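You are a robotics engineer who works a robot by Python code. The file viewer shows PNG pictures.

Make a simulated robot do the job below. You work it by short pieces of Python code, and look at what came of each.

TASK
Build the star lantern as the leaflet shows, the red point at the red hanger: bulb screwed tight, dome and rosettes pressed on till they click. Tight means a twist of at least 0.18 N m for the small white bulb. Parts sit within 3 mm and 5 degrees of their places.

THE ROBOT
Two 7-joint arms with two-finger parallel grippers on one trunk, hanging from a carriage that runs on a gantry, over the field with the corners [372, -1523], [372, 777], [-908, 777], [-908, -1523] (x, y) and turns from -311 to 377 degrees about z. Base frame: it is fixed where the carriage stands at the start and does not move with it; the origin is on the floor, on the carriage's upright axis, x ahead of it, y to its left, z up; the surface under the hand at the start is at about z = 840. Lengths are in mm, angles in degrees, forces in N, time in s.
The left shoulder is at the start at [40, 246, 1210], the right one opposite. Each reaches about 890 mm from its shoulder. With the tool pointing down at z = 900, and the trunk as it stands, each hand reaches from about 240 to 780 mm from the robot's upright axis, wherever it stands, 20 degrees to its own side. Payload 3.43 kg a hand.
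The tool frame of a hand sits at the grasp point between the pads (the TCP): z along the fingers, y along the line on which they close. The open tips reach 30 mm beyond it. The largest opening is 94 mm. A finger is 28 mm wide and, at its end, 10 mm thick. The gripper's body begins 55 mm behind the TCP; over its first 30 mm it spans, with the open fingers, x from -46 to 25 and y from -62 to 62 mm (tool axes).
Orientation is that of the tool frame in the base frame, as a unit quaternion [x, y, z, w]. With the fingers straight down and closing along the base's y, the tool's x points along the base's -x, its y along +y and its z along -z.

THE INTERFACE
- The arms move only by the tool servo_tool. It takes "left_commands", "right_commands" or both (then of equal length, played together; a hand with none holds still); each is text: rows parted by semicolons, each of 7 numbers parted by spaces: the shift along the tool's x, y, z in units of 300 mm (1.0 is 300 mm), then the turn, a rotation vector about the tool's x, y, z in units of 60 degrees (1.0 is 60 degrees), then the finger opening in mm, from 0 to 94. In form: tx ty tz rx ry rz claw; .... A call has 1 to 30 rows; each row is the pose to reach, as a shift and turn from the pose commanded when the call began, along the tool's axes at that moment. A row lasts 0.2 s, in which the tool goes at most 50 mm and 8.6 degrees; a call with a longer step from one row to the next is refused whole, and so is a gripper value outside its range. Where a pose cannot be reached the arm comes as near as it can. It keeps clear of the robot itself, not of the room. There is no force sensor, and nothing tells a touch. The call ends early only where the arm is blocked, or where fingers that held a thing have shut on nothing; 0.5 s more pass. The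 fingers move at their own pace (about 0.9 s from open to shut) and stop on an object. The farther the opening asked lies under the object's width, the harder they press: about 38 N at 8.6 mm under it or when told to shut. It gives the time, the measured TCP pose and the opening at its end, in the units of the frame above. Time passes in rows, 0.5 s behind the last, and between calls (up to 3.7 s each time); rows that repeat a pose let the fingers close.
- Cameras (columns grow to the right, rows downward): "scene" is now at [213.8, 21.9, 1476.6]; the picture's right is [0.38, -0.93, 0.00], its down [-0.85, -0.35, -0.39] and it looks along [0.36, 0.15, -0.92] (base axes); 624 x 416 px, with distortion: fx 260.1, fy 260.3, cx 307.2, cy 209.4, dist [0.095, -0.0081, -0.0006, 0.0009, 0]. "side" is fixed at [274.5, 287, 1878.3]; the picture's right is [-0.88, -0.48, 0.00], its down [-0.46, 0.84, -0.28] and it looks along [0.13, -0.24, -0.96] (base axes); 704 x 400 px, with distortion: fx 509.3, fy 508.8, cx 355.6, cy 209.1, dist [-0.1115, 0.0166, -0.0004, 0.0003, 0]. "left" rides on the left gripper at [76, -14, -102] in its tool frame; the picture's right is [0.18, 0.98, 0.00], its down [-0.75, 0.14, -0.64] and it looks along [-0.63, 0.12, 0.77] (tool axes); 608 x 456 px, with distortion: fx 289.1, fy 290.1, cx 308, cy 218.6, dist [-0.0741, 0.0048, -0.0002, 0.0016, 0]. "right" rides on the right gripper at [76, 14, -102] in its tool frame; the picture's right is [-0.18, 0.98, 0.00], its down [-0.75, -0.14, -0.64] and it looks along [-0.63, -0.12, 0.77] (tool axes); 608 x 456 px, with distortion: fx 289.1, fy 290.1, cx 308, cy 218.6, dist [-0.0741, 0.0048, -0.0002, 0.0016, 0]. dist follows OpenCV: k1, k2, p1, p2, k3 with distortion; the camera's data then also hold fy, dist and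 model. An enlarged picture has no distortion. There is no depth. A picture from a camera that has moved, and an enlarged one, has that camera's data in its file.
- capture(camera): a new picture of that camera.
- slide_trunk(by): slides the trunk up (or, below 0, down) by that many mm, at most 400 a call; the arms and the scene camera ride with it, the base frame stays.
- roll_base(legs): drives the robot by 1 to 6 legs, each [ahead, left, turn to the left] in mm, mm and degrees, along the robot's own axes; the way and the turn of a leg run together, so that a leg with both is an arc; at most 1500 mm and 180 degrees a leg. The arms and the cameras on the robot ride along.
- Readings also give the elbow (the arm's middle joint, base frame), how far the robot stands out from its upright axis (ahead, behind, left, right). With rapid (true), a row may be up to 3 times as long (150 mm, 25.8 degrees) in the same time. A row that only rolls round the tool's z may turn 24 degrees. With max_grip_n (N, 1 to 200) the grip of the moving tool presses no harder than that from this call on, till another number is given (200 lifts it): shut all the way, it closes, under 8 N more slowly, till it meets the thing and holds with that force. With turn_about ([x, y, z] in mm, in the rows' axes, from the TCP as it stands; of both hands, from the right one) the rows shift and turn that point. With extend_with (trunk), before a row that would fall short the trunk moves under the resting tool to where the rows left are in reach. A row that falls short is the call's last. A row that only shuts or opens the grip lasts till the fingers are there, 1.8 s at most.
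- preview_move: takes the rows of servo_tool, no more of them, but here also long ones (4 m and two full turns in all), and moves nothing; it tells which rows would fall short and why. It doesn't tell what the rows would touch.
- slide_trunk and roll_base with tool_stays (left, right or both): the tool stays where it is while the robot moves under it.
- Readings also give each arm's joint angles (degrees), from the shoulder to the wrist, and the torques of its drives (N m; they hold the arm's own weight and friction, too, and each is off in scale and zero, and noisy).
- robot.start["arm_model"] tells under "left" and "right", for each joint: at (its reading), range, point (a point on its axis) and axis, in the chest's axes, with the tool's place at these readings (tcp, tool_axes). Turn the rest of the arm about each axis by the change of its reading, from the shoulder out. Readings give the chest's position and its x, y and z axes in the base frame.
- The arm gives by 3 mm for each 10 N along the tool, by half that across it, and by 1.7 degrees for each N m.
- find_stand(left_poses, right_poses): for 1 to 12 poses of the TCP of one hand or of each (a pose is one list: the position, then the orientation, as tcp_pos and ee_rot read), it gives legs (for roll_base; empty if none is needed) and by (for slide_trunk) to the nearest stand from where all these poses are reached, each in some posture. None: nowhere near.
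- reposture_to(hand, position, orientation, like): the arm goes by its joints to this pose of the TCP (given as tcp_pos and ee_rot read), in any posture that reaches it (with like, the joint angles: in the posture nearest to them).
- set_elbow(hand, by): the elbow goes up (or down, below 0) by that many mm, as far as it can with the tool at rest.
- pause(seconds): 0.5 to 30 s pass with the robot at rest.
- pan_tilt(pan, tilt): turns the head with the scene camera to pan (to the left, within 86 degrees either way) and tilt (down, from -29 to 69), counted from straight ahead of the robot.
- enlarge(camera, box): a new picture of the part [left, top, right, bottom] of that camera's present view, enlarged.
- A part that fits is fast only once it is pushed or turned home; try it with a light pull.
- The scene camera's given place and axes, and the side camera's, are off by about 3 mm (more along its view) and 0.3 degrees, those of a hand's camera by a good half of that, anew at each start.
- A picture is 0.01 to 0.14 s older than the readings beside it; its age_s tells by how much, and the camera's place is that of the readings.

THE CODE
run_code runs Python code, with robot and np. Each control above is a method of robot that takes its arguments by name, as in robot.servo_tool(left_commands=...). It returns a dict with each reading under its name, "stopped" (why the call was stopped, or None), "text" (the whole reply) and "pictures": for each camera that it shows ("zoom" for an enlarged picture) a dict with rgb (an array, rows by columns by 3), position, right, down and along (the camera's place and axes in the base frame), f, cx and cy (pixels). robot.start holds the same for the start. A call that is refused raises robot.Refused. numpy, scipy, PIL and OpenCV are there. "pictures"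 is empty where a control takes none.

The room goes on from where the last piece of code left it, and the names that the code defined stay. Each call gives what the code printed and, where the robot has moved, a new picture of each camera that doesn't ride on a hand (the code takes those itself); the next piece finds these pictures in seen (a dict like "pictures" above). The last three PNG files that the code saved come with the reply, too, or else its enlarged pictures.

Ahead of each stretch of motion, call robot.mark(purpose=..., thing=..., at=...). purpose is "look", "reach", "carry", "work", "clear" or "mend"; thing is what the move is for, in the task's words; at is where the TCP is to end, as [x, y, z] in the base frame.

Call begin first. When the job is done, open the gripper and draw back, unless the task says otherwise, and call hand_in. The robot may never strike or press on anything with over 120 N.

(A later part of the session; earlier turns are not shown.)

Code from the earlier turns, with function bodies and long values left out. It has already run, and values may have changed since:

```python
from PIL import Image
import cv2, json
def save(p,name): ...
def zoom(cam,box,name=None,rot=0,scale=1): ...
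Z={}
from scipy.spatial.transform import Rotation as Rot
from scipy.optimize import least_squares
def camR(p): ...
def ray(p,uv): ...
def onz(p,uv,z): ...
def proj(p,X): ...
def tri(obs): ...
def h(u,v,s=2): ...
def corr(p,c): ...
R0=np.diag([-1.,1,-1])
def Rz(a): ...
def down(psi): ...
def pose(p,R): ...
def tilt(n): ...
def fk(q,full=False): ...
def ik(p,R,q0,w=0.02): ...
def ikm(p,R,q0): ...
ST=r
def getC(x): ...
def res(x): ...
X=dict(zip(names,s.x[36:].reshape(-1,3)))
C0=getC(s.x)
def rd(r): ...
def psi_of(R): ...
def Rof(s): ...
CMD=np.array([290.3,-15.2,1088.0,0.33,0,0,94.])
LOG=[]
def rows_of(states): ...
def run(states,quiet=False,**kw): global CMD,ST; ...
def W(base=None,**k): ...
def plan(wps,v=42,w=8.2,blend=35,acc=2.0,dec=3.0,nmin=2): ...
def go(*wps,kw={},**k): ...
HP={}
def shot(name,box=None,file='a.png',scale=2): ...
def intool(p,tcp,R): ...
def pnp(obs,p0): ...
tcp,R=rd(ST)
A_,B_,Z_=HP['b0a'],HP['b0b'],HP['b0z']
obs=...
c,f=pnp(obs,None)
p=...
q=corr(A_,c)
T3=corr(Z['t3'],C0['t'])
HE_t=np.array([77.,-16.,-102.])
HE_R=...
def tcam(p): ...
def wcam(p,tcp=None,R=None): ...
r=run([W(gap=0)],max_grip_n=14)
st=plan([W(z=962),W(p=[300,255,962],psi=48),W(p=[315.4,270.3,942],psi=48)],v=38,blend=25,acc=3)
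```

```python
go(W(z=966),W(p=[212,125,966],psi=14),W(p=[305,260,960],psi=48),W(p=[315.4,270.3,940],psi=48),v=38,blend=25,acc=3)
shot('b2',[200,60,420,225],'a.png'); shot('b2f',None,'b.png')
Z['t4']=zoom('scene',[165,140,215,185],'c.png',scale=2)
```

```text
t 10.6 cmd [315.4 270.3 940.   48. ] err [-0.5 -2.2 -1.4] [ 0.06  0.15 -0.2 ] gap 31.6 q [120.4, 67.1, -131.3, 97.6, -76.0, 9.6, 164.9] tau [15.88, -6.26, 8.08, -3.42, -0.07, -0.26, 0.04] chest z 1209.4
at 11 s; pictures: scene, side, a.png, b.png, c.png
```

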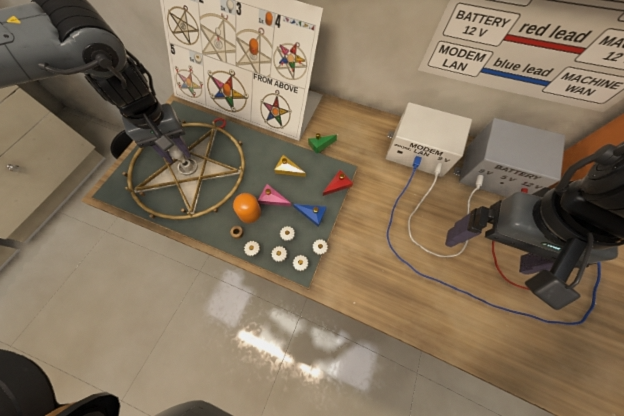

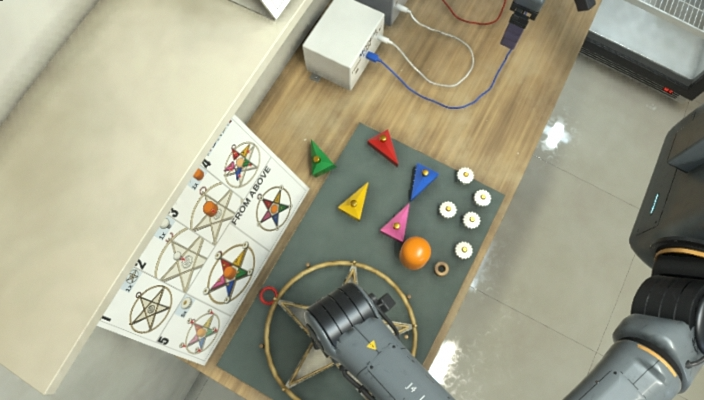

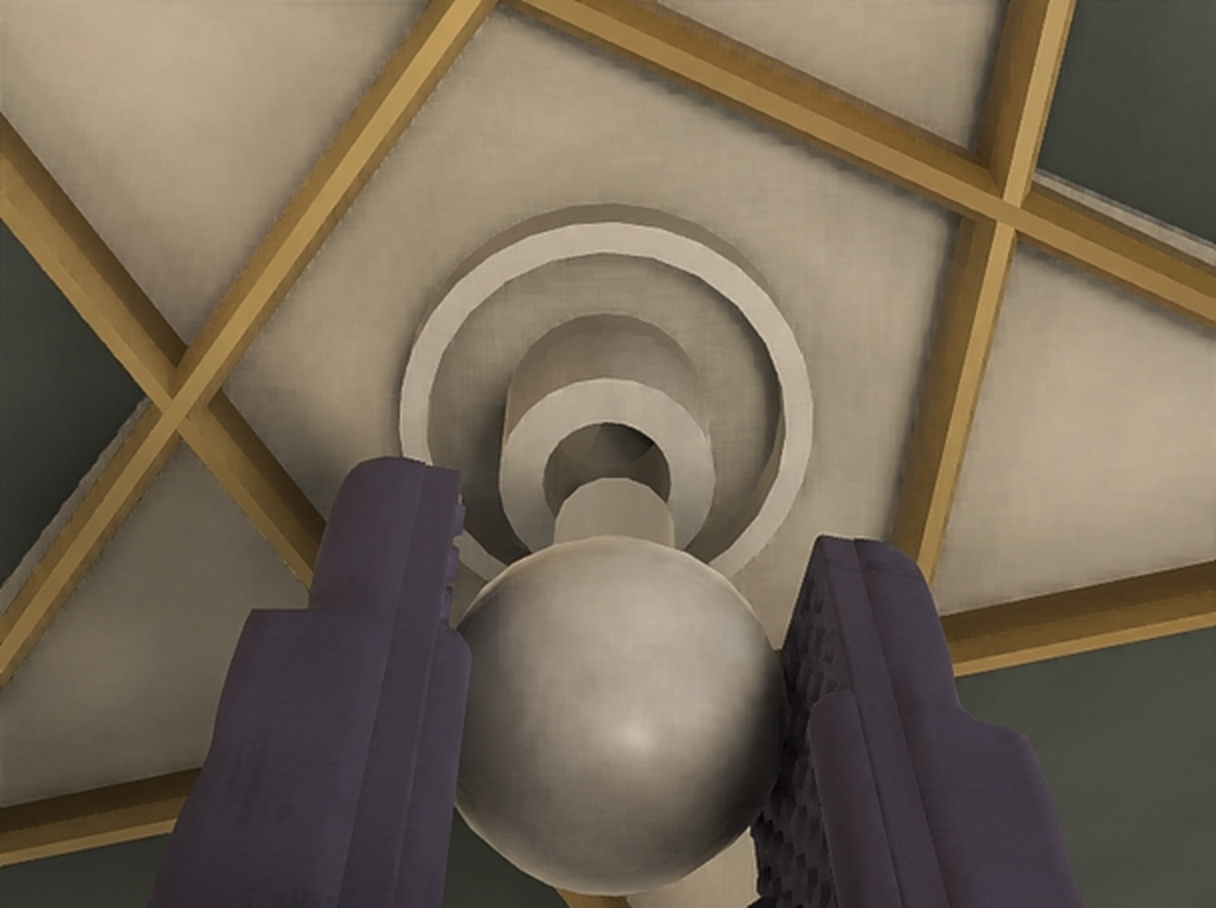

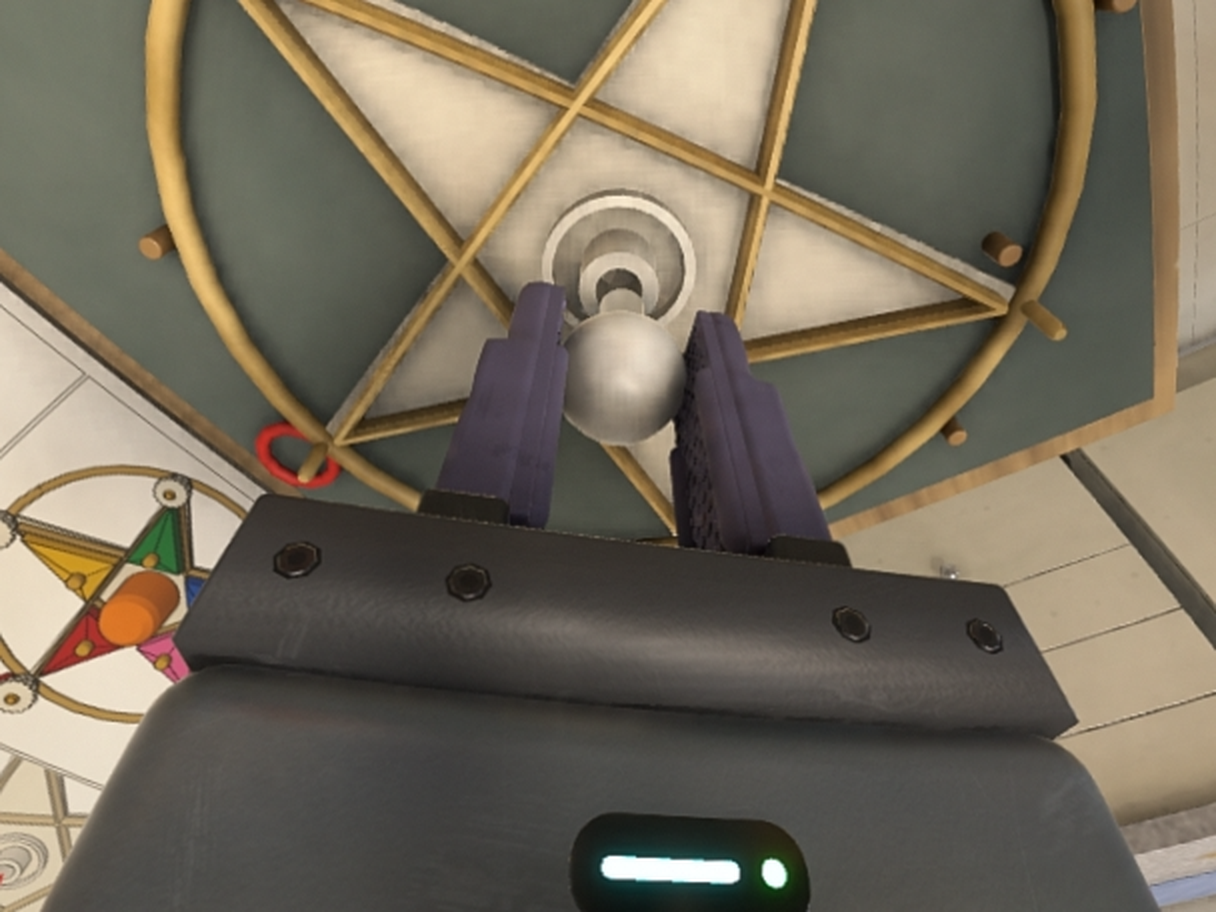

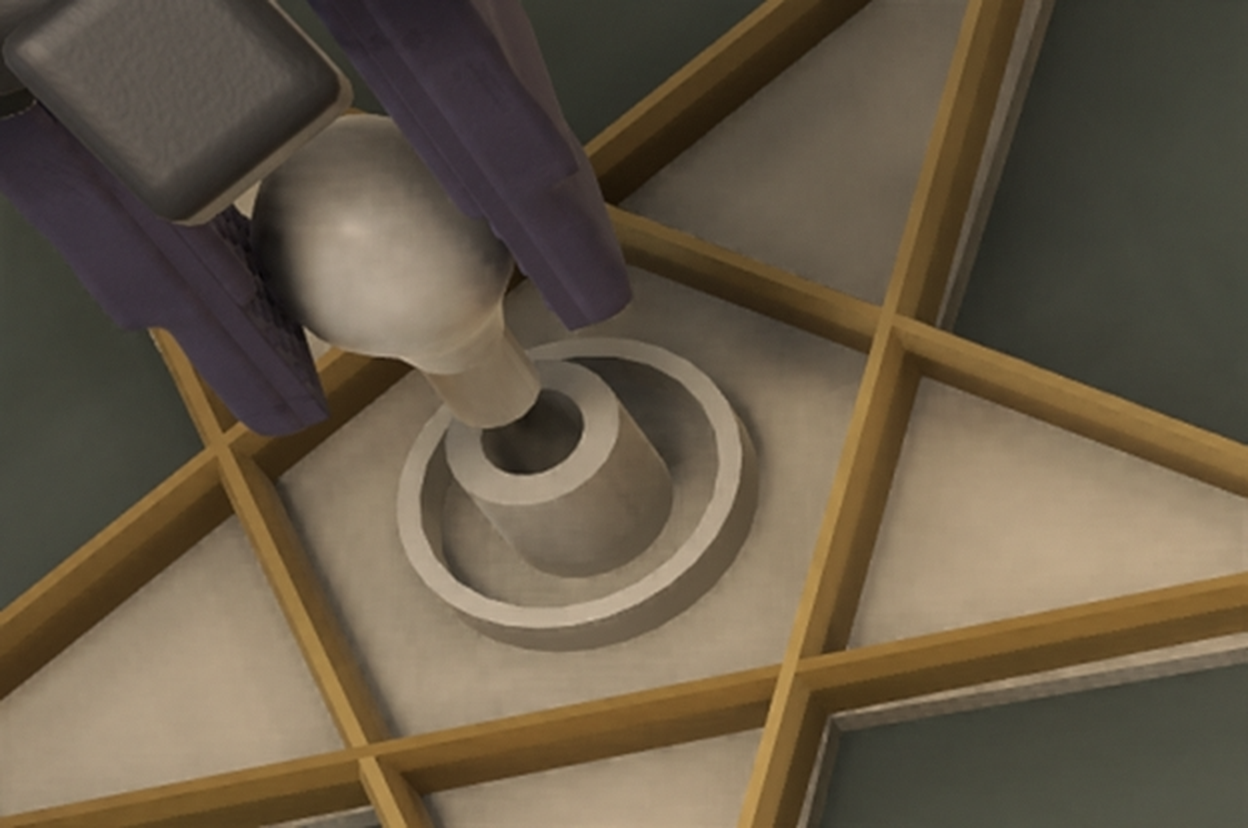

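```python
FR=np.array([315.45,270.3,0.])
def fpt(r,a,z,F=None):
    F=FR if F is None else F; a=np.radians(a+F[2]); return np.array([F[0]+r*np.cos(a),F[1]+r*np.sin(a),z])
ANG=dict(r=0,y=-72,g=-144,b=144,p=72); VA=dict(Va=36,Vb=-36,Vc=-108,Vd=180,Ve=108)
V=lambda n,F=None:fpt(51.8,VA[n],863.3,F); PG=lambda n,F=None:fpt(147.6,ANG[n],876.5,F)
a,b=wcam(HP['b2']),wcam(HP['b2f'])
obs=[(a,h(174,413),V('Vb')),(a,h(1009,216),V('Vd')),(b,h(575,107),V('Vc')),(a,h(606,481),fpt(0,0,875)),(b,h(306,476),PG('r')),(b,h(1060,335),PG('b')),(b,h(149,247),X['S1']),(b,h(1009,255),X['S6']),(b,h(958,438),X['S7'])]
c,f=pnp(obs,None); print(c,f.round(1)); a=corr(a,c)
T=corr(Z['t4'],C0['t'])
ob=[(h(886,318),V('Vb')),(h(789,667),V('Vc')),(h(361,753),V('Vd')),(h(219,440),V('Ve')),(h(532,431),fpt(0,0,875)),(h(570,482),fpt(0,0,861))]
print([ (proj(T,x)[0]-u).round(1) for u,x in ob])
def circ_res(p,uvs,c,rad):
    return [np.linalg.norm((onz(p,h(*u),c[2])-c)[:2])-rad for u in uvs]
hb=[(558,516),(566,498),(582,485),(604,478),(626,478),(648,486),(665,503)]
sb=[(453,416),(468,426),(490,428),(513,422),(531,410),(540,395)]
s=least_squares(lambda x:circ_res(a,hb,x[:3],x[3])+circ_res(T,sb,x[:3],x[3]),[315,270,885,6.5]); print('base',s.x,s.fun.round(2))
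hs=[(543,478),(552,450),(575,429),(606,421),(637,428),(660,450),(669,478)]
ss=[(482,445),(492,466),(522,474),(556,465),(578,443),(583,420),(570,396)]
s=least_squares(lambda x:circ_res(a,hs,x[:3],x[3])+circ_res(T,ss,x[:3],x[3]),[315,270,875,7]); print('bore',s.x,s.fun.round(2))
print('globe',tri([(a,h(617,715)),(T,h(383,237))]))
Rt=camR(a)@HE_R.T; print('tcp',a['position']-Rt@HE_t,np.degrees(Rot.from_matrix(Rt@Rof(CMD).T).as_rotvec()))
for n,uv,rad in [('ringtop',(606,222),25.3),('ringbot',(606,204),25.3),('sockbot',(603,314),12.8)]:
    print(n,least_squares(lambda z:circ_res(a,[uv],np.r_[FR[:2],z],rad),[860]).x)
for n,uv,rad in [('ringtop',(560,627),25.3),('ringbot',(580,650),25.3),('sockbot',(585,576),12.8)]:
    print(n,least_squares(lambda z:circ_res(T,[uv],np.r_[FR[:2],z],rad),[860]).x)
```

```text
[-1.86 -2.8  -2.66  0.7  -0.17 -0.12] [-0.3 -0.1 -0.2 -0.5  0.3 -0.3 -0.1  1.5 -0.5 -0.2 -1.  -0.8  0.4 -0.1  0.7  0.5  0.6 -0.1]
[array([1.9, 0.8]), array([1.4, 2.4]), array([2.5, 1.6]), array([1.2, 4. ]), array([-1. , -0.9]), array([ 0. , -0.4])]
base [314.63 270.3  886.14   6.53] [-0.24 -0.01  0.   -0.04  0.03  0.12  0.1   0.08 -0.08 -0.27 -0.13  0.19  0.25]
bore [314.85 269.19 875.9    7.34] [-0.22 -0.13 -0.03  0.07  0.14 -0.   -0.03 -0.15  0.17 -0.12 -0.04  0.03  0.07  0.25]
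globe (array([313.04, 266.51, 927.34]), [0.56, 0.56])
tcp [313.97 268.65 938.29] [ 0.7  -0.17 -0.12]
ringtop [860.86]
ringbot [854.57]
sockbot [855.04]
ringtop [861.26]
ringbot [854.61]
sockbot [854.96]
at 11 s; pictures: none, as the robot has not moved
```

```python
def pnp2(obs,sp=1.2,sr=0.15,px=0.4):
    f=lambda c:np.r_[np.concatenate([(proj(corr(p,c),Xw)[0]-np.array(uv))*289/p['f']/px for p,uv,Xw in obs]),c[:3]/sp,c[3:]/sr]
    s=least_squares(f,np.zeros(6),loss='soft_l1'); return s.x,s.fun*px
V=lambda n,F=None:fpt(51.8,VA[n],864,F)
a,b=wcam(HP['b2']),wcam(HP['b2f'])
obs=[(a,h(174,413),V('Vb')),(a,h(1009,216),V('Vd')),(b,h(575,107),V('Vc')),(a,h(606,484),fpt(0,0,875)),(b,h(306,476),PG('r')),(b,h(1060,335),PG('b')),(b,h(149,247),X['S1']),(b,h(1009,255),X['S6'])]
c,f=pnp2(obs); print(c,f.round(1)); a=corr(a,c); Rt=camR(a)@HE_R.T; tcp=a['position']-Rt@HE_t; print('tcp',tcp)
t=tcam(HP['b2'])
def sph(p,uvs,rad,x0):
    def f(x):
        return [np.linalg.norm(np.cross(x-ray(p,h(*u))[0],ray(p,h(*u))[1]))-rad for u in uvs]
    s=least_squares(f,x0); return s.x,s.fun.round(2)
gl=[(470,612),(510,565),(556,543),(612,535),(675,548),(730,580),(765,625),(780,775),(755,822),(710,868),(660,889),(610,895),(560,886),(510,861),(470,826)]
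print('globe',sph(t,gl,16.5,[0,0,18]))
for z in (52,54,56):
    s=least_squares(lambda x:circ_res(t,hb,np.r_[x[:2],z],x[2]),[0,0,6.5]); print('base',z,s.x)
for z in (63,64,65):
    s=least_squares(lambda x:circ_res(t,hs,np.r_[x[:2],z],x[2]),[0,0,7]); print('bore',z,s.x)
ro=[(400,420),(412,352),(452,288),(520,240),(606,221),(690,240),(760,290),(802,355),(813,425),(797,500),(760,558)]
for z in (77,78,79):
    s=least_squares(lambda x:circ_res(t,ro,np.r_[x[:2],z],x[2]),[0,0,25]); print('ring',z,s.x,np.abs(s.fun).max())
g=onz(T,h(383,237),tcp[2]-17); print('globe scene',g)
for z in (882,884,886):
    s=least_squares(lambda x:circ_res(T,sb,np.r_[x[:2],z],6.5),[315,270]); print('base scene',z,s.x)
s=least_squares(lambda x:circ_res(T,ss,np.r_[x[:2],875],x[2]),[315,270,7]); print('bore scene',s.x)
```

```text
[-1.2  -0.76 -1.41  0.02  0.07 -0.16] [-0.3  0.2 -0.1 -0.4  0.4 -0.2 -0.1  0.7 -0.6  0.1 -0.6 -0.8  1.3 -0.3  0.7  0.5 -0.4 -0.3 -0.5  0.1  0.2 -0.4]
tcp [314.27 269.46 938.57]
globe (array([-2.15,  0.2 , 17.59]), array([-0.29,  0.22,  0.15,  0.06, -0.08,  0.01, -0.13, -0.05, -0.05,  0.2 ,  0.07,  0.02, -0.1 , -0.13,  0.1 ]))
base 52 [-0.89  0.4   6.45]
base 54 [-1.91  0.61  6.53]
base 56 [-2.92  0.83  6.62]
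bore 63 [-0.39 -0.54  7.22]
bore 64 [-0.86 -0.45  7.26]
bore 65 [-1.33 -0.36  7.31]
ring 77 [-1.47 -0.27 25.34] 0.30829223122220384
ring 78 [-1.91 -0.18 25.48] 0.3100145039962179
ring 79 [-2.35 -0.09 25.63] 0.3117368177640323
globe scene [316.02 271.1  921.57]
base scene 882 [316.31 273.33]
base scene 884 [315.54 271.82]
base scene 886 [314.78 270.31]
bore scene [315.32 269.9    7.41]
at 11 s; pictures: none, as the robot has not moved
```

```python
from scipy.ndimage import map_coordinates, gaussian_filter
import time
TILES=[[x,y,x+203,y+152] for y in (0,135) for x in (0,202,405)]
def tiles(name,boxes=TILES):
    L=[shot(name+str(i),b,None) for i,b in enumerate(boxes)]; HP[name]=L; return L
def prep(p):
    if 'fl' not in p: p['fl']=gaussian_filter(p['rgb'].astype(np.float32),(0.7,0.7,0))
    return p['fl']
def samp(p,uv):
    im=prep(p); return np.stack([map_coordinates(im[...,c],[uv[...,1],uv[...,0]],order=1,mode='nearest') for c in range(3)],-1)
def inside(p,uv,m=4):
    H,Wd=p['rgb'].shape[:2]; return (uv[...,0]>m)&(uv[...,0]<Wd-m)&(uv[...,1]>m)&(uv[...,1]<H-m)
APO=41.9; ZW=864.
def iswood(c): return (c[...,0]>60)&(c[...,1]/(c[...,0]+1)>.68)&(c[...,1]/(c[...,0]+1)<.93)&(c[...,2]/(c[...,0]+1)<.62)
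def ribpts(p,F,rng=3.0,hw=1.0):
    out=[]; t=np.arange(-rng-2.5,rng+2.51,.1)
    for k in range(5):
        a=np.radians(72*k+F[2]); n=np.array([np.cos(a),np.sin(a),0]); d=np.array([-n[1],n[0],0])
        ss=np.array([s for s in np.arange(-108,109,3.) if abs(abs(s)-30.4)>5.5])
        P=np.array([F[0],F[1],ZW])+APO*n+ss[:,None,None]*d+t[None,:,None]*n
        front=((P-p['position'])@np.array(p['along'])>30).all(1)
        uv=proj(p,P.reshape(-1,3)).reshape(len(ss),len(t),2); ok=inside(p,uv).all(1)&front
        if not ok.any(): continue
        uv=uv[ok]; C=samp(p,uv); g=np.gradient(np.log(C.sum(-1)+10),axis=1); m=int(round(hw/.1))
        g=gaussian_filter(g,(0,1.2)); up=g[:,:-2*m]; dn=-g[:,2*m:]
        sc=np.sqrt(np.clip(up,0,None)*np.clip(dn,0,None))
        w=iswood(C); w2=w[:,m:-m]&np.roll(w,m+4,1)[:,m:-m]|w[:,m:-m]&np.roll(w,-m-4,1)[:,m:-m]; sc=sc*w2
        for i in range(len(uv)):
            j=sc[i].argmax()
            if sc[i,j]>0.008 and 0<j<sc.shape[1]-1:
                y0,y1,y2=sc[i,j-1:j+2]; dj=np.clip(.5*(y0-y2)/(y0-2*y1+y2-1e-9),-.5,.5)
                out.append((k,*(uv[i,j+m]+dj*(uv[i,j+m+1]-uv[i,j+m]))))
    return np.array(out).reshape(-1,3)
def rays(p,uv):
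    d=np.c_[(uv[:,0]-p['cx'])/p['f'],(uv[:,1]-p['cy'])/p.get('fy',p['f']),np.ones(len(uv))]@camR(p).T; return d
def onzs(p,uv,z):
    d=rays(p,uv); o=np.array(p['position']); return o+d*((z-o[2])/d[:,2])[:,None]
def ribres(p,pts,F,apo=None):
    if not len(pts): return np.zeros(0)
    P=onzs(p,pts[:,1:],ZW); a=np.radians(72*pts[:,0]+F[2])
    return (P[:,0]-F[0])*np.cos(a)+(P[:,1]-F[1])*np.sin(a)-(APO if apo is None else apo)
def fitframe(L,F0=None,show=None,st=0.1):
    # frame pose (x,y,yaw) and hand height, with the hand taken at its commanded x,y,psi
    F0=FR if F0 is None else F0; cm=L[0]['cmd']; [prep(p) for p in L]
    def cam(p,x): return wcam(p,cm[:3]+[0,0,x[3]],Rot.from_rotvec(np.radians([x[4],x[5],0])).as_matrix()@Rof(cm))
    x=np.r_[F0,L[0]['tcp'][2]-cm[2],0,0]
    for rng in (4,1.5,.8):
        PT=[ribpts(cam(p,x),x[:3],rng) for p in L]
        f=lambda x:np.r_[np.concatenate([ribres(cam(p,x),pt,x[:3]) for p,pt in zip(L,PT)])/.15,np.repeat(x[4:6]/st/3,25)]
        s=least_squares(f,x,loss='cauchy' if rng<4 else 'soft_l1'); x=s.x
    e=s.fun[:-50]*.15
    print('frame',x[:3],'hand z %.2f (%.2f)'%(cm[2]+x[3],x[3]),'tilt',x[4:],'n',len(e),'med',np.median(np.abs(e)).round(3))
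    cams=[cam(p,x) for p in L]
    if show:
        ims=[]
        for p,pt in zip(cams,PT):
            im=p['rgb'].copy()
            for q,r_ in zip(pt,ribres(p,pt,x[:3])): cv2.circle(im,(int(round(q[1])),int(round(q[2]))),1,(0,0,255) if abs(r_)<.3 else (255,0,0),-1)
            ims.append(im)
        Image.fromarray(np.vstack([np.hstack(ims[:3]),np.hstack(ims[3:6])])).save(show)
    return x,cams
t0=time.time(); L=tiles('B2'); print(time.time()-t0)
x,cams_=fitframe(L,show='a.png'); fitframe(L,st=5); print(time.time()-t0)
```

```text
4.152748107910156
frame [316.46 271.24   0.19] hand z 938.93 (-1.07) tilt [-0.02  0.17] n 231 med 0.021
frame [316.4  271.24   0.18] hand z 938.94 (-1.06) tilt [-0.03  0.21] n 231 med 0.018
5.180498361587524
at 11 s; pictures: a.png
```

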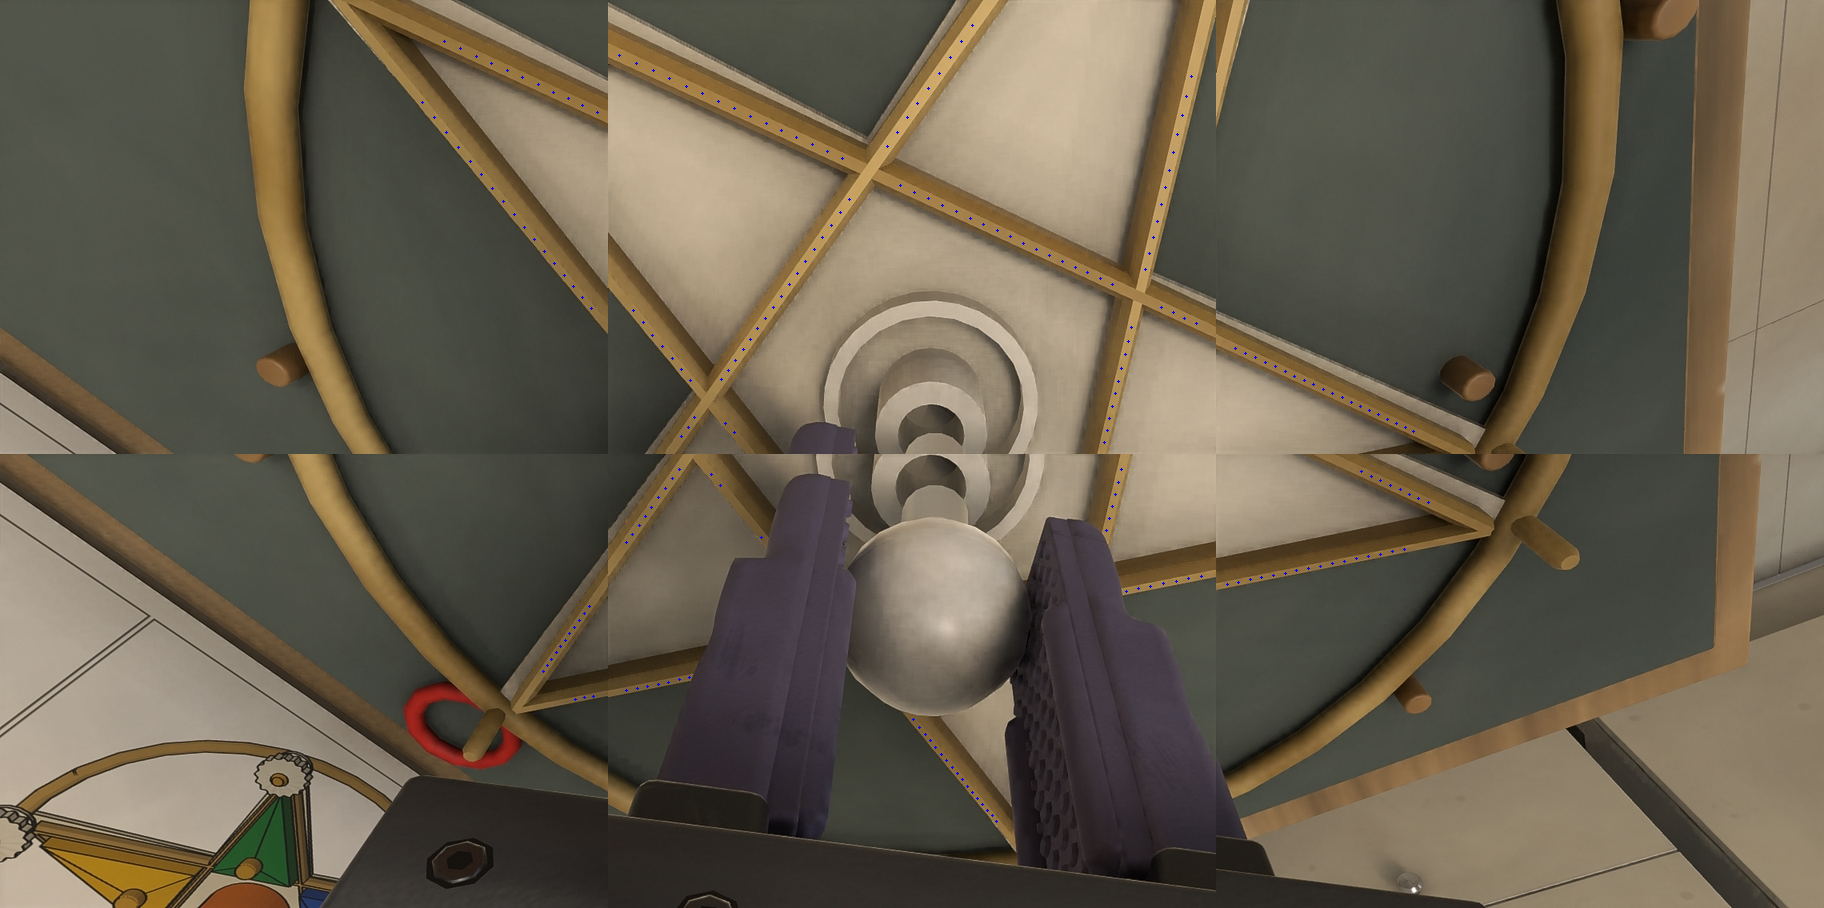

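```python
robot.mark(purpose='carry',thing='small white bulb',at=[315.5,269.2,922])
go(W(p=[315.55,269.1,934]),W(p=[315.55,269.1,923]),v=5,blend=3,acc=1,dec=2)
L=tiles('B3'); x,cams_=fitframe(L,st=5); shot('b3',[200,60,420,225],'a.png')
Z['t5']=zoom('scene',[165,140,215,185],'c.png',scale=2)
```

```text
t 11.7 cmd [315.55 269.1  923.    48.  ] err [ 0.15 -0.2   0.1 ] [ 0.06  0.15 -0.2 ] gap 31.6 q [118.1, 67.0, -131.4, 97.3, -73.9, 8.6, 165.1] tau [15.61, -5.97, 7.71, -3.86, -0.05, -0.18, -0.02] chest z 1209.4
frame [316.56 270.69   0.21] hand z 922.53 (-0.47) tilt [0.   0.16] n 230 med 0.015
at 12 s; pictures: scene, side, a.png, c.png
```

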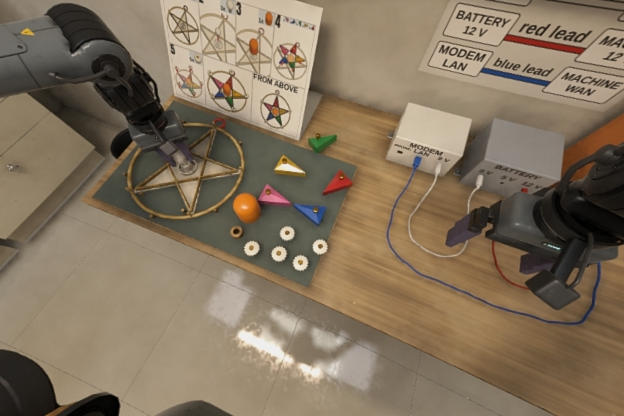

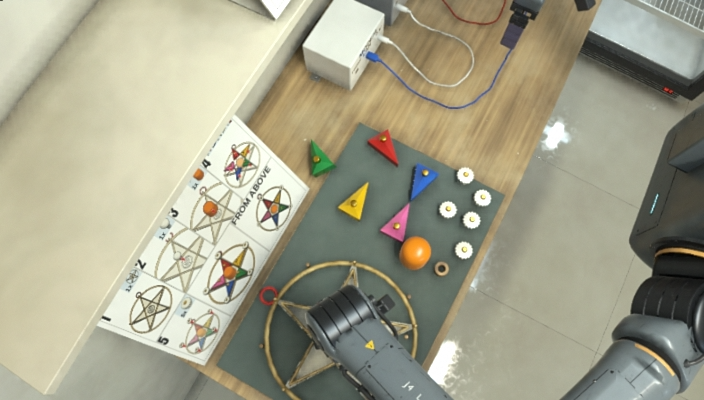

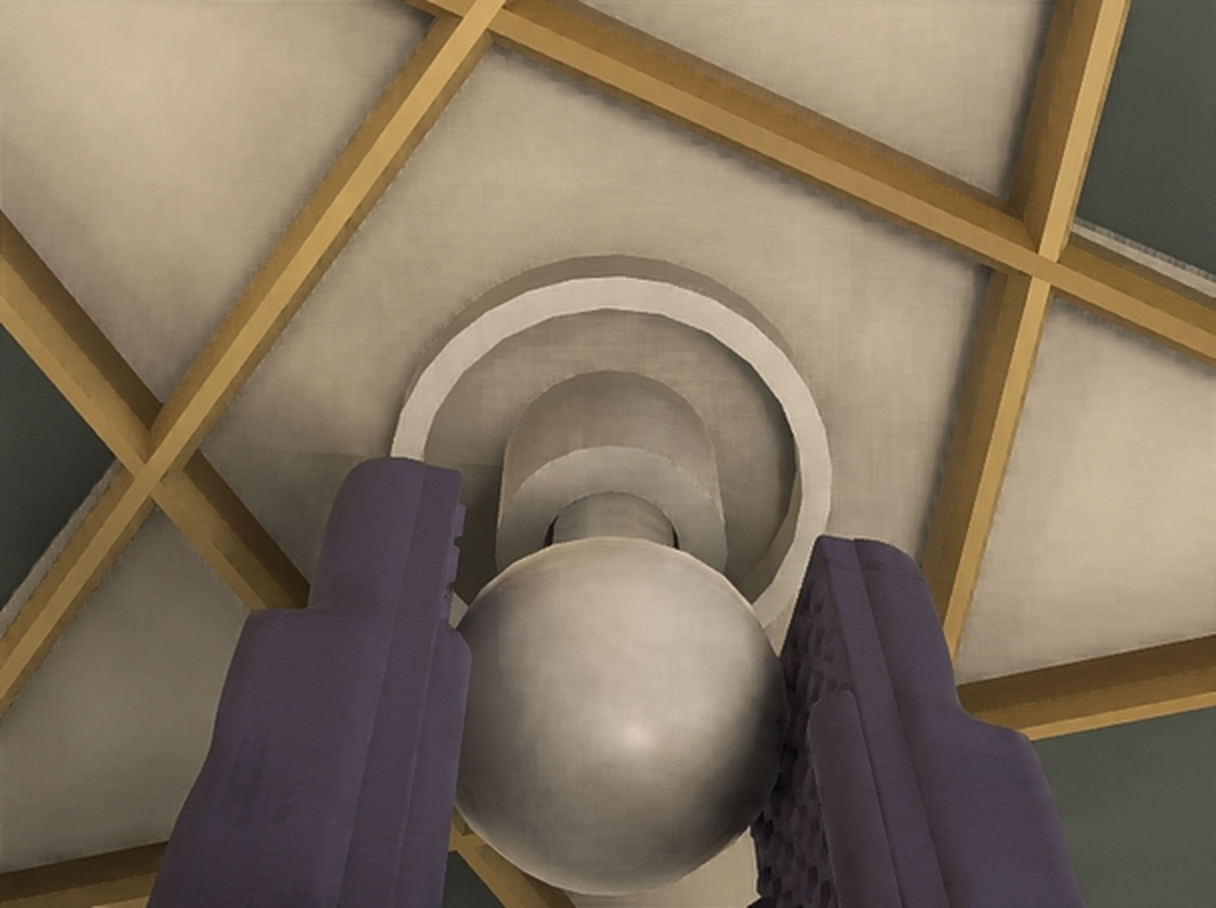

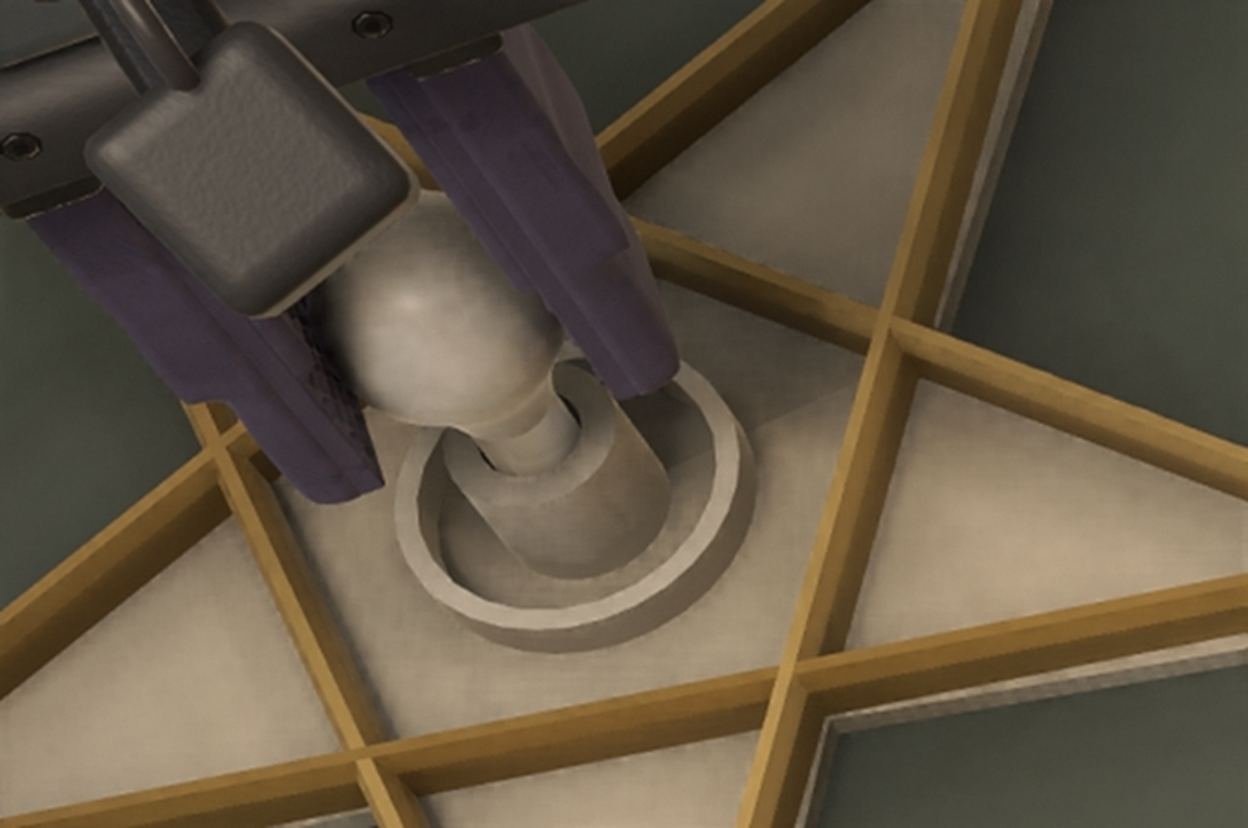

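```python
robot.mark(purpose='work',thing='small white bulb',at=[315.5,269.5,920])
def screw(deg,off=(-1.4,0.3),pitch=3.0,step=20,dz=0,shift=(0,0)):
    n=int(np.ceil(abs(deg)/step)); o=np.array([off[0],off[1],0]); c=CMD[:3]+Rof(CMD)@o; S=[]
    for i in range(1,n+1):
        s=W(dpsi=-deg*i/n); s[:3]=c-Rof(s)@o+np.array([shift[0],shift[1],dz-pitch*deg/360])*i/n; S.append(s)
    return S
def globe(p):
    t=tcam(p); prep(p); t['fl']=p['fl']; x=np.array([-2.15,.2,17.6]) if 'GL' not in globals() else GL.copy()
    for rng in (2.5,1.,.6):
        v=x-t['position']; D=np.linalg.norm(v); v/=D; e1=np.array([1.,0,0]); e1-=v*(e1@v); e1/=np.linalg.norm(e1); e2=np.cross(v,e1)
        an=np.radians(np.r_[np.arange(-50,51,4),np.arange(130,231,4)]); rr=16.5*D/np.sqrt(D*D-16.5**2)+np.arange(-rng,rng,.05)
        P=x+(np.cos(an)[:,None]*e1+np.sin(an)[:,None]*e2)[:,None,:]*rr[None,:,None]; uv=proj(t,P.reshape(-1,3)).reshape(len(an),-1,2)
        g=np.linalg.norm(gaussian_filter(np.gradient(samp(t,uv),axis=1),(0,2,0)),axis=2); E=uv[np.arange(len(an)),g.argmax(1)]
        d=rays(t,E); d/=np.linalg.norm(d,axis=1)[:,None]
        s=least_squares(lambda x:(np.linalg.norm(np.cross(x-t['position'],d),axis=1)-16.5)/.1,x,loss='cauchy'); x=s.x
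    return x
print(globe(HP['b2']),globe(HP['b3']))
try: run(screw(100,dz=-0.5))
except robot.Refused as e: print('refused',e)
L=tiles('B4'); x,cams_=fitframe(L,st=5); print(globe(shot('b4',[200,60,420,225],'a.png')))
Z['t6']=zoom('scene',[165,140,215,185],'c.png',scale=2)
```

```text
[-2.35 -0.09 17.9 ] [-2.38 -0.08 17.96]
t 13.1 cmd [315.17 271.26 921.67 -52.  ] err [ 0.03 -0.46 -0.47] [ 0.05  0.1  -0.1 ] gap 31.6 q [119.1, 66.9, -132.9, 97.2, -73.0, 9.0, 65.1] tau [15.97, -5.54, 8.42, -3.05, -0.2, -0.03, 0.01] chest z 1208.6
frame [316.36 269.58  -2.45] hand z 920.73 (-0.94) tilt [-0.05  0.25] n 224 med 0.011
[-2.34 -0.02 17.72]
at 13 s; pictures: scene, side, a.png, c.png
```

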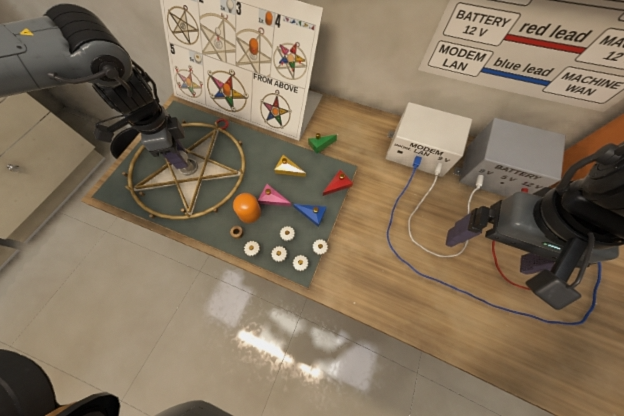

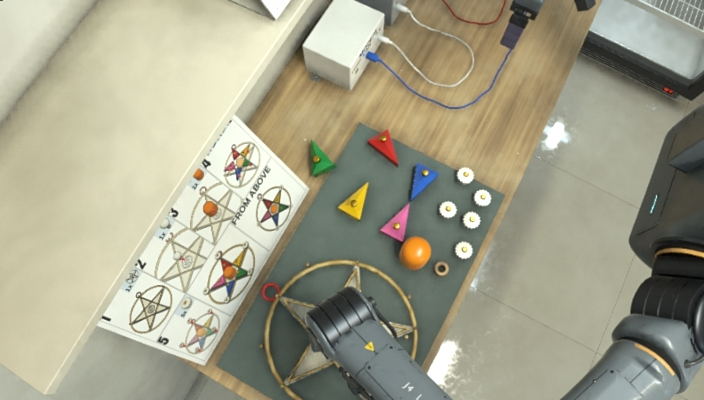

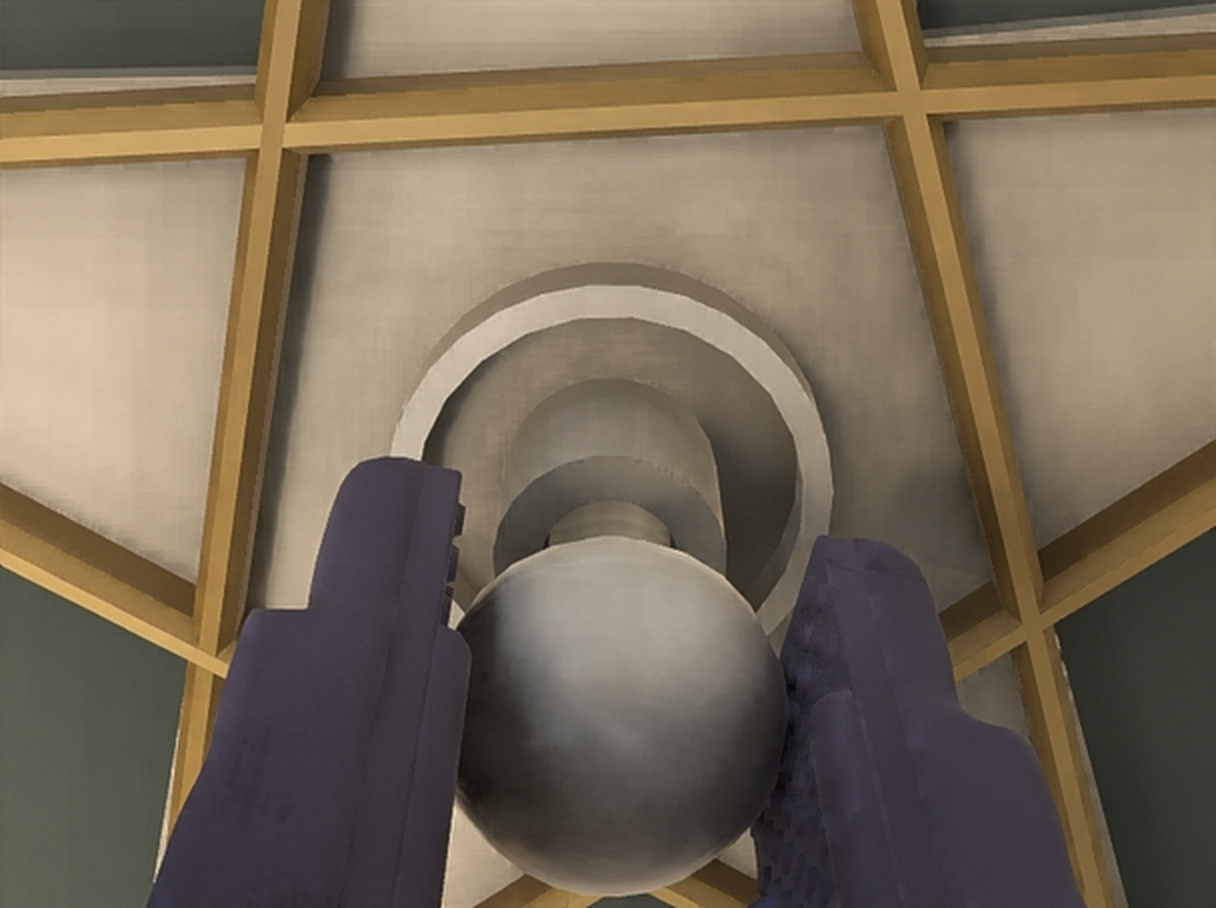

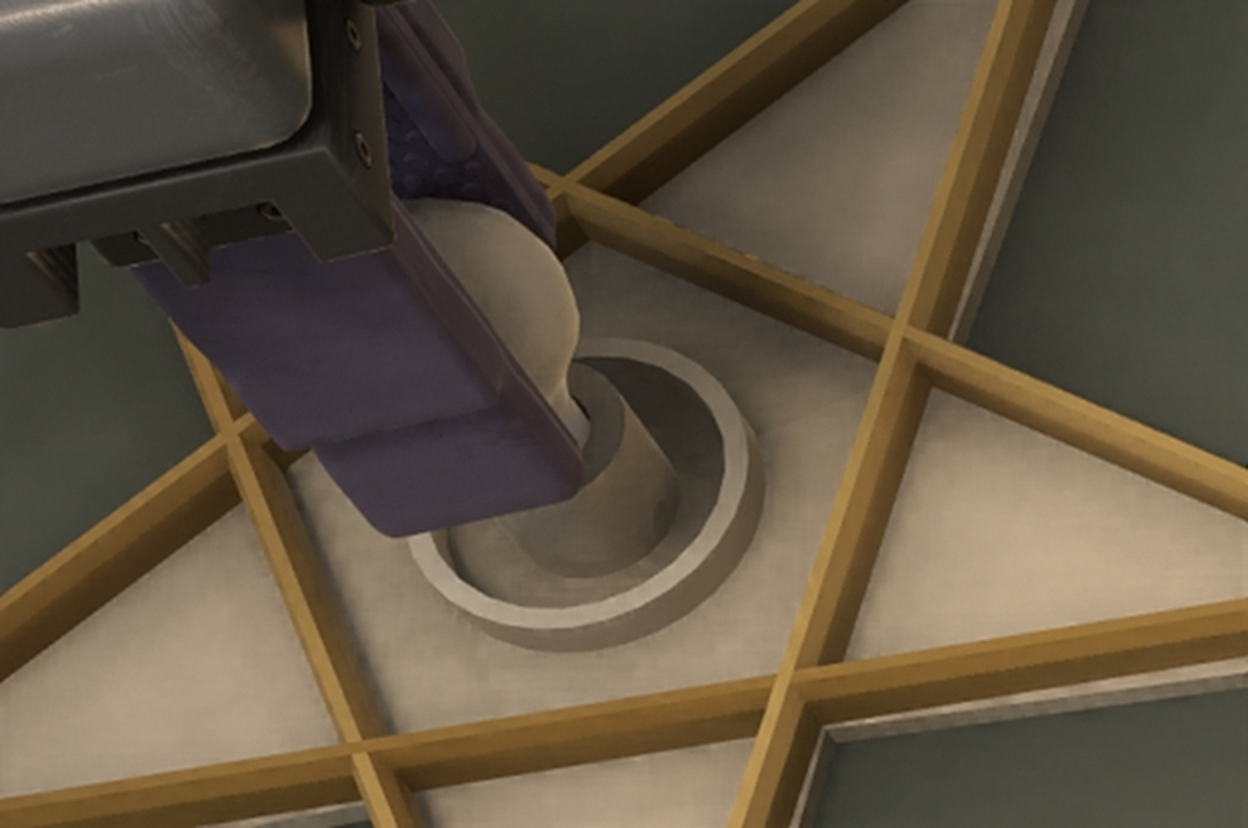

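```python
def fkw(r):
    P,R=fk(r['left_joint angles']); B=Rz(0.33); return np.array([-131.6,-205.6,1210])+B@P,B@R
def twist(k=-1):
    cm,r=LOG[k]; P,R=fkw(r); return np.r_[P-cm[:3],np.degrees(Rot.from_matrix(R@Rof(cm).T).as_rotvec())]
def taus(n=12):
    return np.array([robot.capture(camera='left').get('left_joint torques',[np.nan]*7) for _ in range(n)])
for k in range(len(LOG)): print(twist(k))
print(taus(4))
def bstate(nm):
    L=tiles(nm); x,c=fitframe(L,F0=np.array([316,270,-2.4]),st=5); g=globe(shot(nm+'z',[200,60,420,225],'a.png'))
    print('globe',g,'z',round(CMD[2]+x[3]-g[2],2),'axis in tool',(Rof(CMD).T@np.r_[x[:2]-CMD[:2],0])[:2],'fk',twist()); return x
run(screw(110,off=(-1.6,0.1),pitch=4))
bstate('B5'); Z['t7']=zoom('scene',[165,140,215,185],'c.png',scale=2)
```

```text
[ 1.83  1.67  1.35  0.13 -0.11  0.33]
[-0.18 -0.51 -0.57  0.09 -0.11  0.32]
[-0.3  -0.06 -0.56  0.19 -0.08  0.22]
[ 0.83 -1.29 -0.74  0.09  0.25 -0.25]
[ 0.31 -0.13 -0.3   0.15  0.27 -0.17]
[ 1.38 -0.65  0.62 -0.03  0.02 -0.02]
[[nan nan nan nan nan nan nan]
 [nan nan nan nan nan nan nan]
 [nan nan nan nan nan nan nan]
 [nan nan nan nan nan nan nan]]
t 15.4 cmd [ 317.72  270.65  920.44 -162.  ] err [-0.22  0.25  0.36] [0.11 0.02 0.19] gap 31.6 q [117.8, 66.8, -131.7, 96.6, -73.2, 8.5, -45.0] tau [16.51, -6.09, 8.92, -3.92, -0.16, -0.3, -0.09] chest z 1210.4
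frame [315.66 270.14  -2.23] hand z 919.79 (-0.65) tilt [0.31 0.02] n 231 med 0.02
globe [-2.44  0.03 17.91] z 901.88 axis in tool [-2.12 -0.15] fk [ 0.68  1.1  -0.44  0.25  0.    0.17]
at 15 s; pictures: scene, side, a.png, c.png
```

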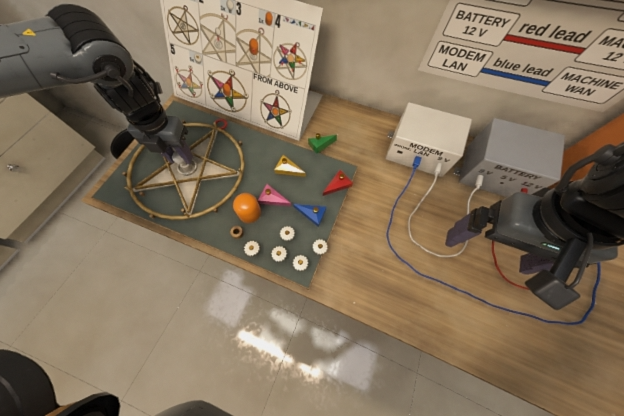

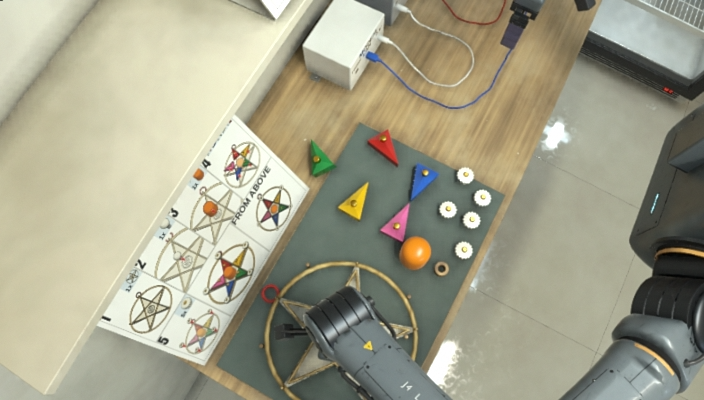

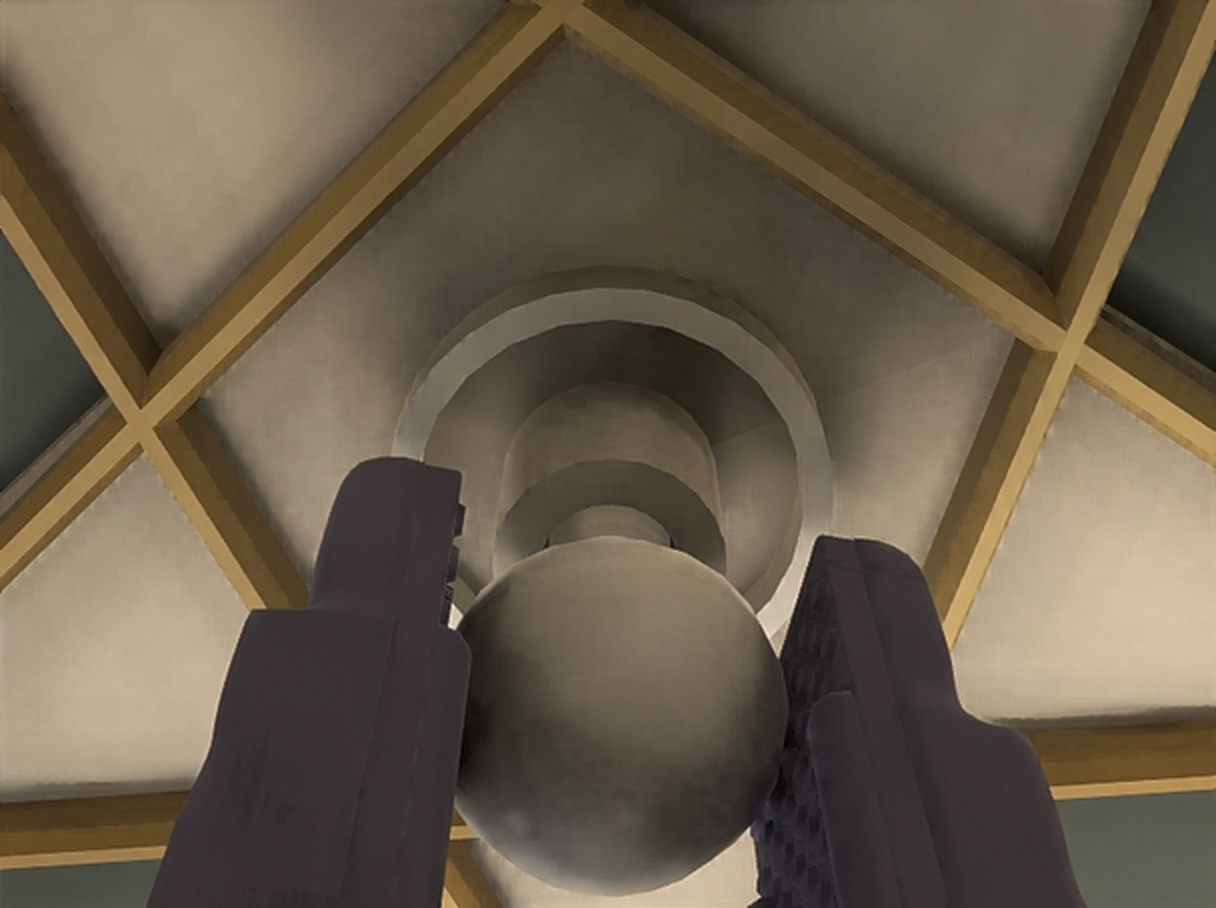

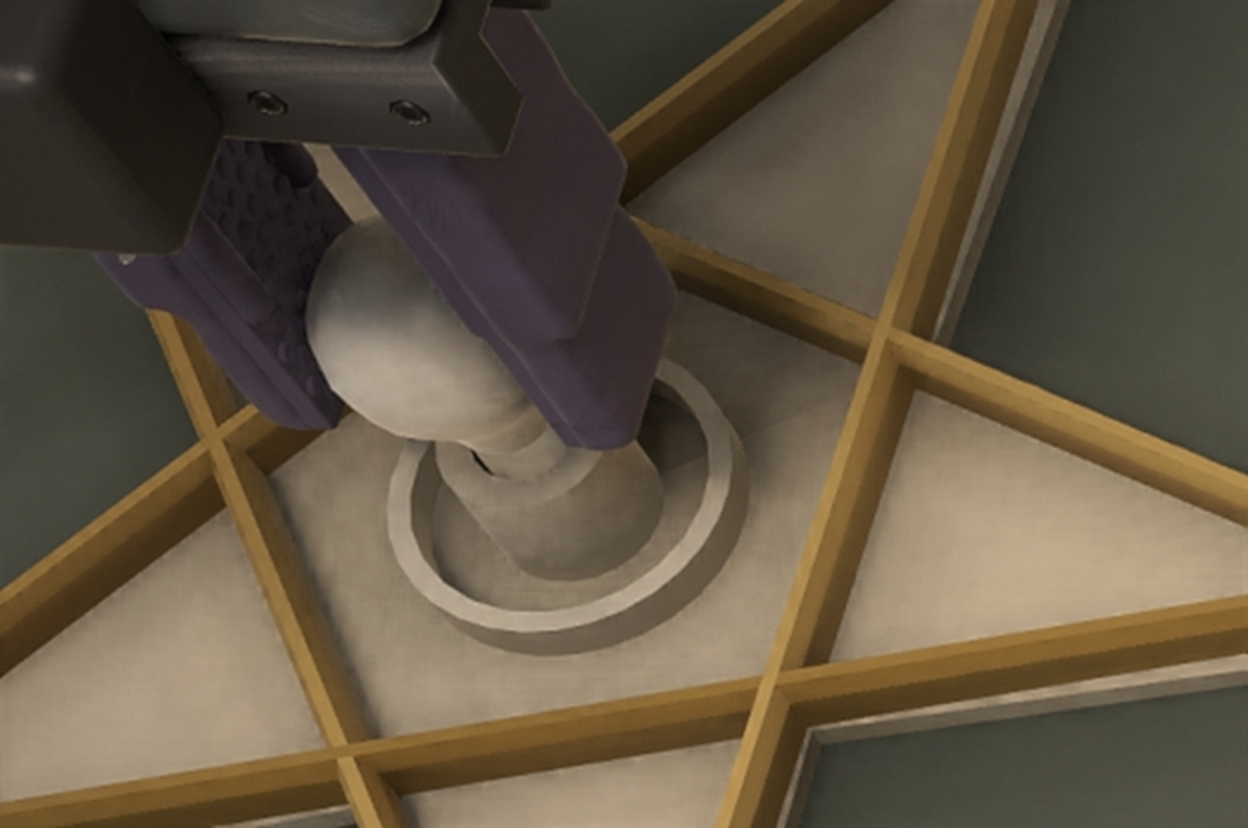

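```python
def fitfixed(p,c,F0):
    prep(p); q=corr(p,c); x=np.array(F0,float)
    for rng in (4,1.5,.8):
        pt=ribpts(q,x,rng); s=least_squares(lambda x:ribres(q,pt,x)/.3,x,loss='cauchy'); x=s.x
    return x,len(pt),np.median(np.abs(s.fun*.3)).round(2)
rowsA=[];rowsb=[]
for k,i in [('t4',3),('t5',4),('t6',5),('t7',6)]:
    x,n,m=fitfixed(Z[k],C0['t'],[315.4,270.3,0 if i<5 else -2.4]); cm=LOG[i][0]; print(k,x,n,m,x[:2]-cm[:2],cm[3])
    if i>3: rowsA.append(np.c_[np.eye(2),Rof(cm)[:2,:2]]); rowsb.append(x[:2]-cm[:2])
print(np.linalg.lstsq(np.vstack(rowsA),np.concatenate(rowsb),rcond=None)[:2])
```

```text
t4 [315.55 270.51  -0.05] 99 0.11 [0.15 0.21] 48.0
t5 [315.32 270.73  -0.04] 90 0.11 [-0.23  1.63] 48.0
t6 [315.76 269.23  -2.43] 100 0.09 [ 0.59 -2.03] -52.0
t7 [314.39 271.33  -2.08] 106 0.1 [-3.33  0.68] -162.0
(array([-1.2 ,  0.38, -2.17, -0.3 ]), array([1.74]))
at 15 s; pictures: none, as the robot has not moved
```

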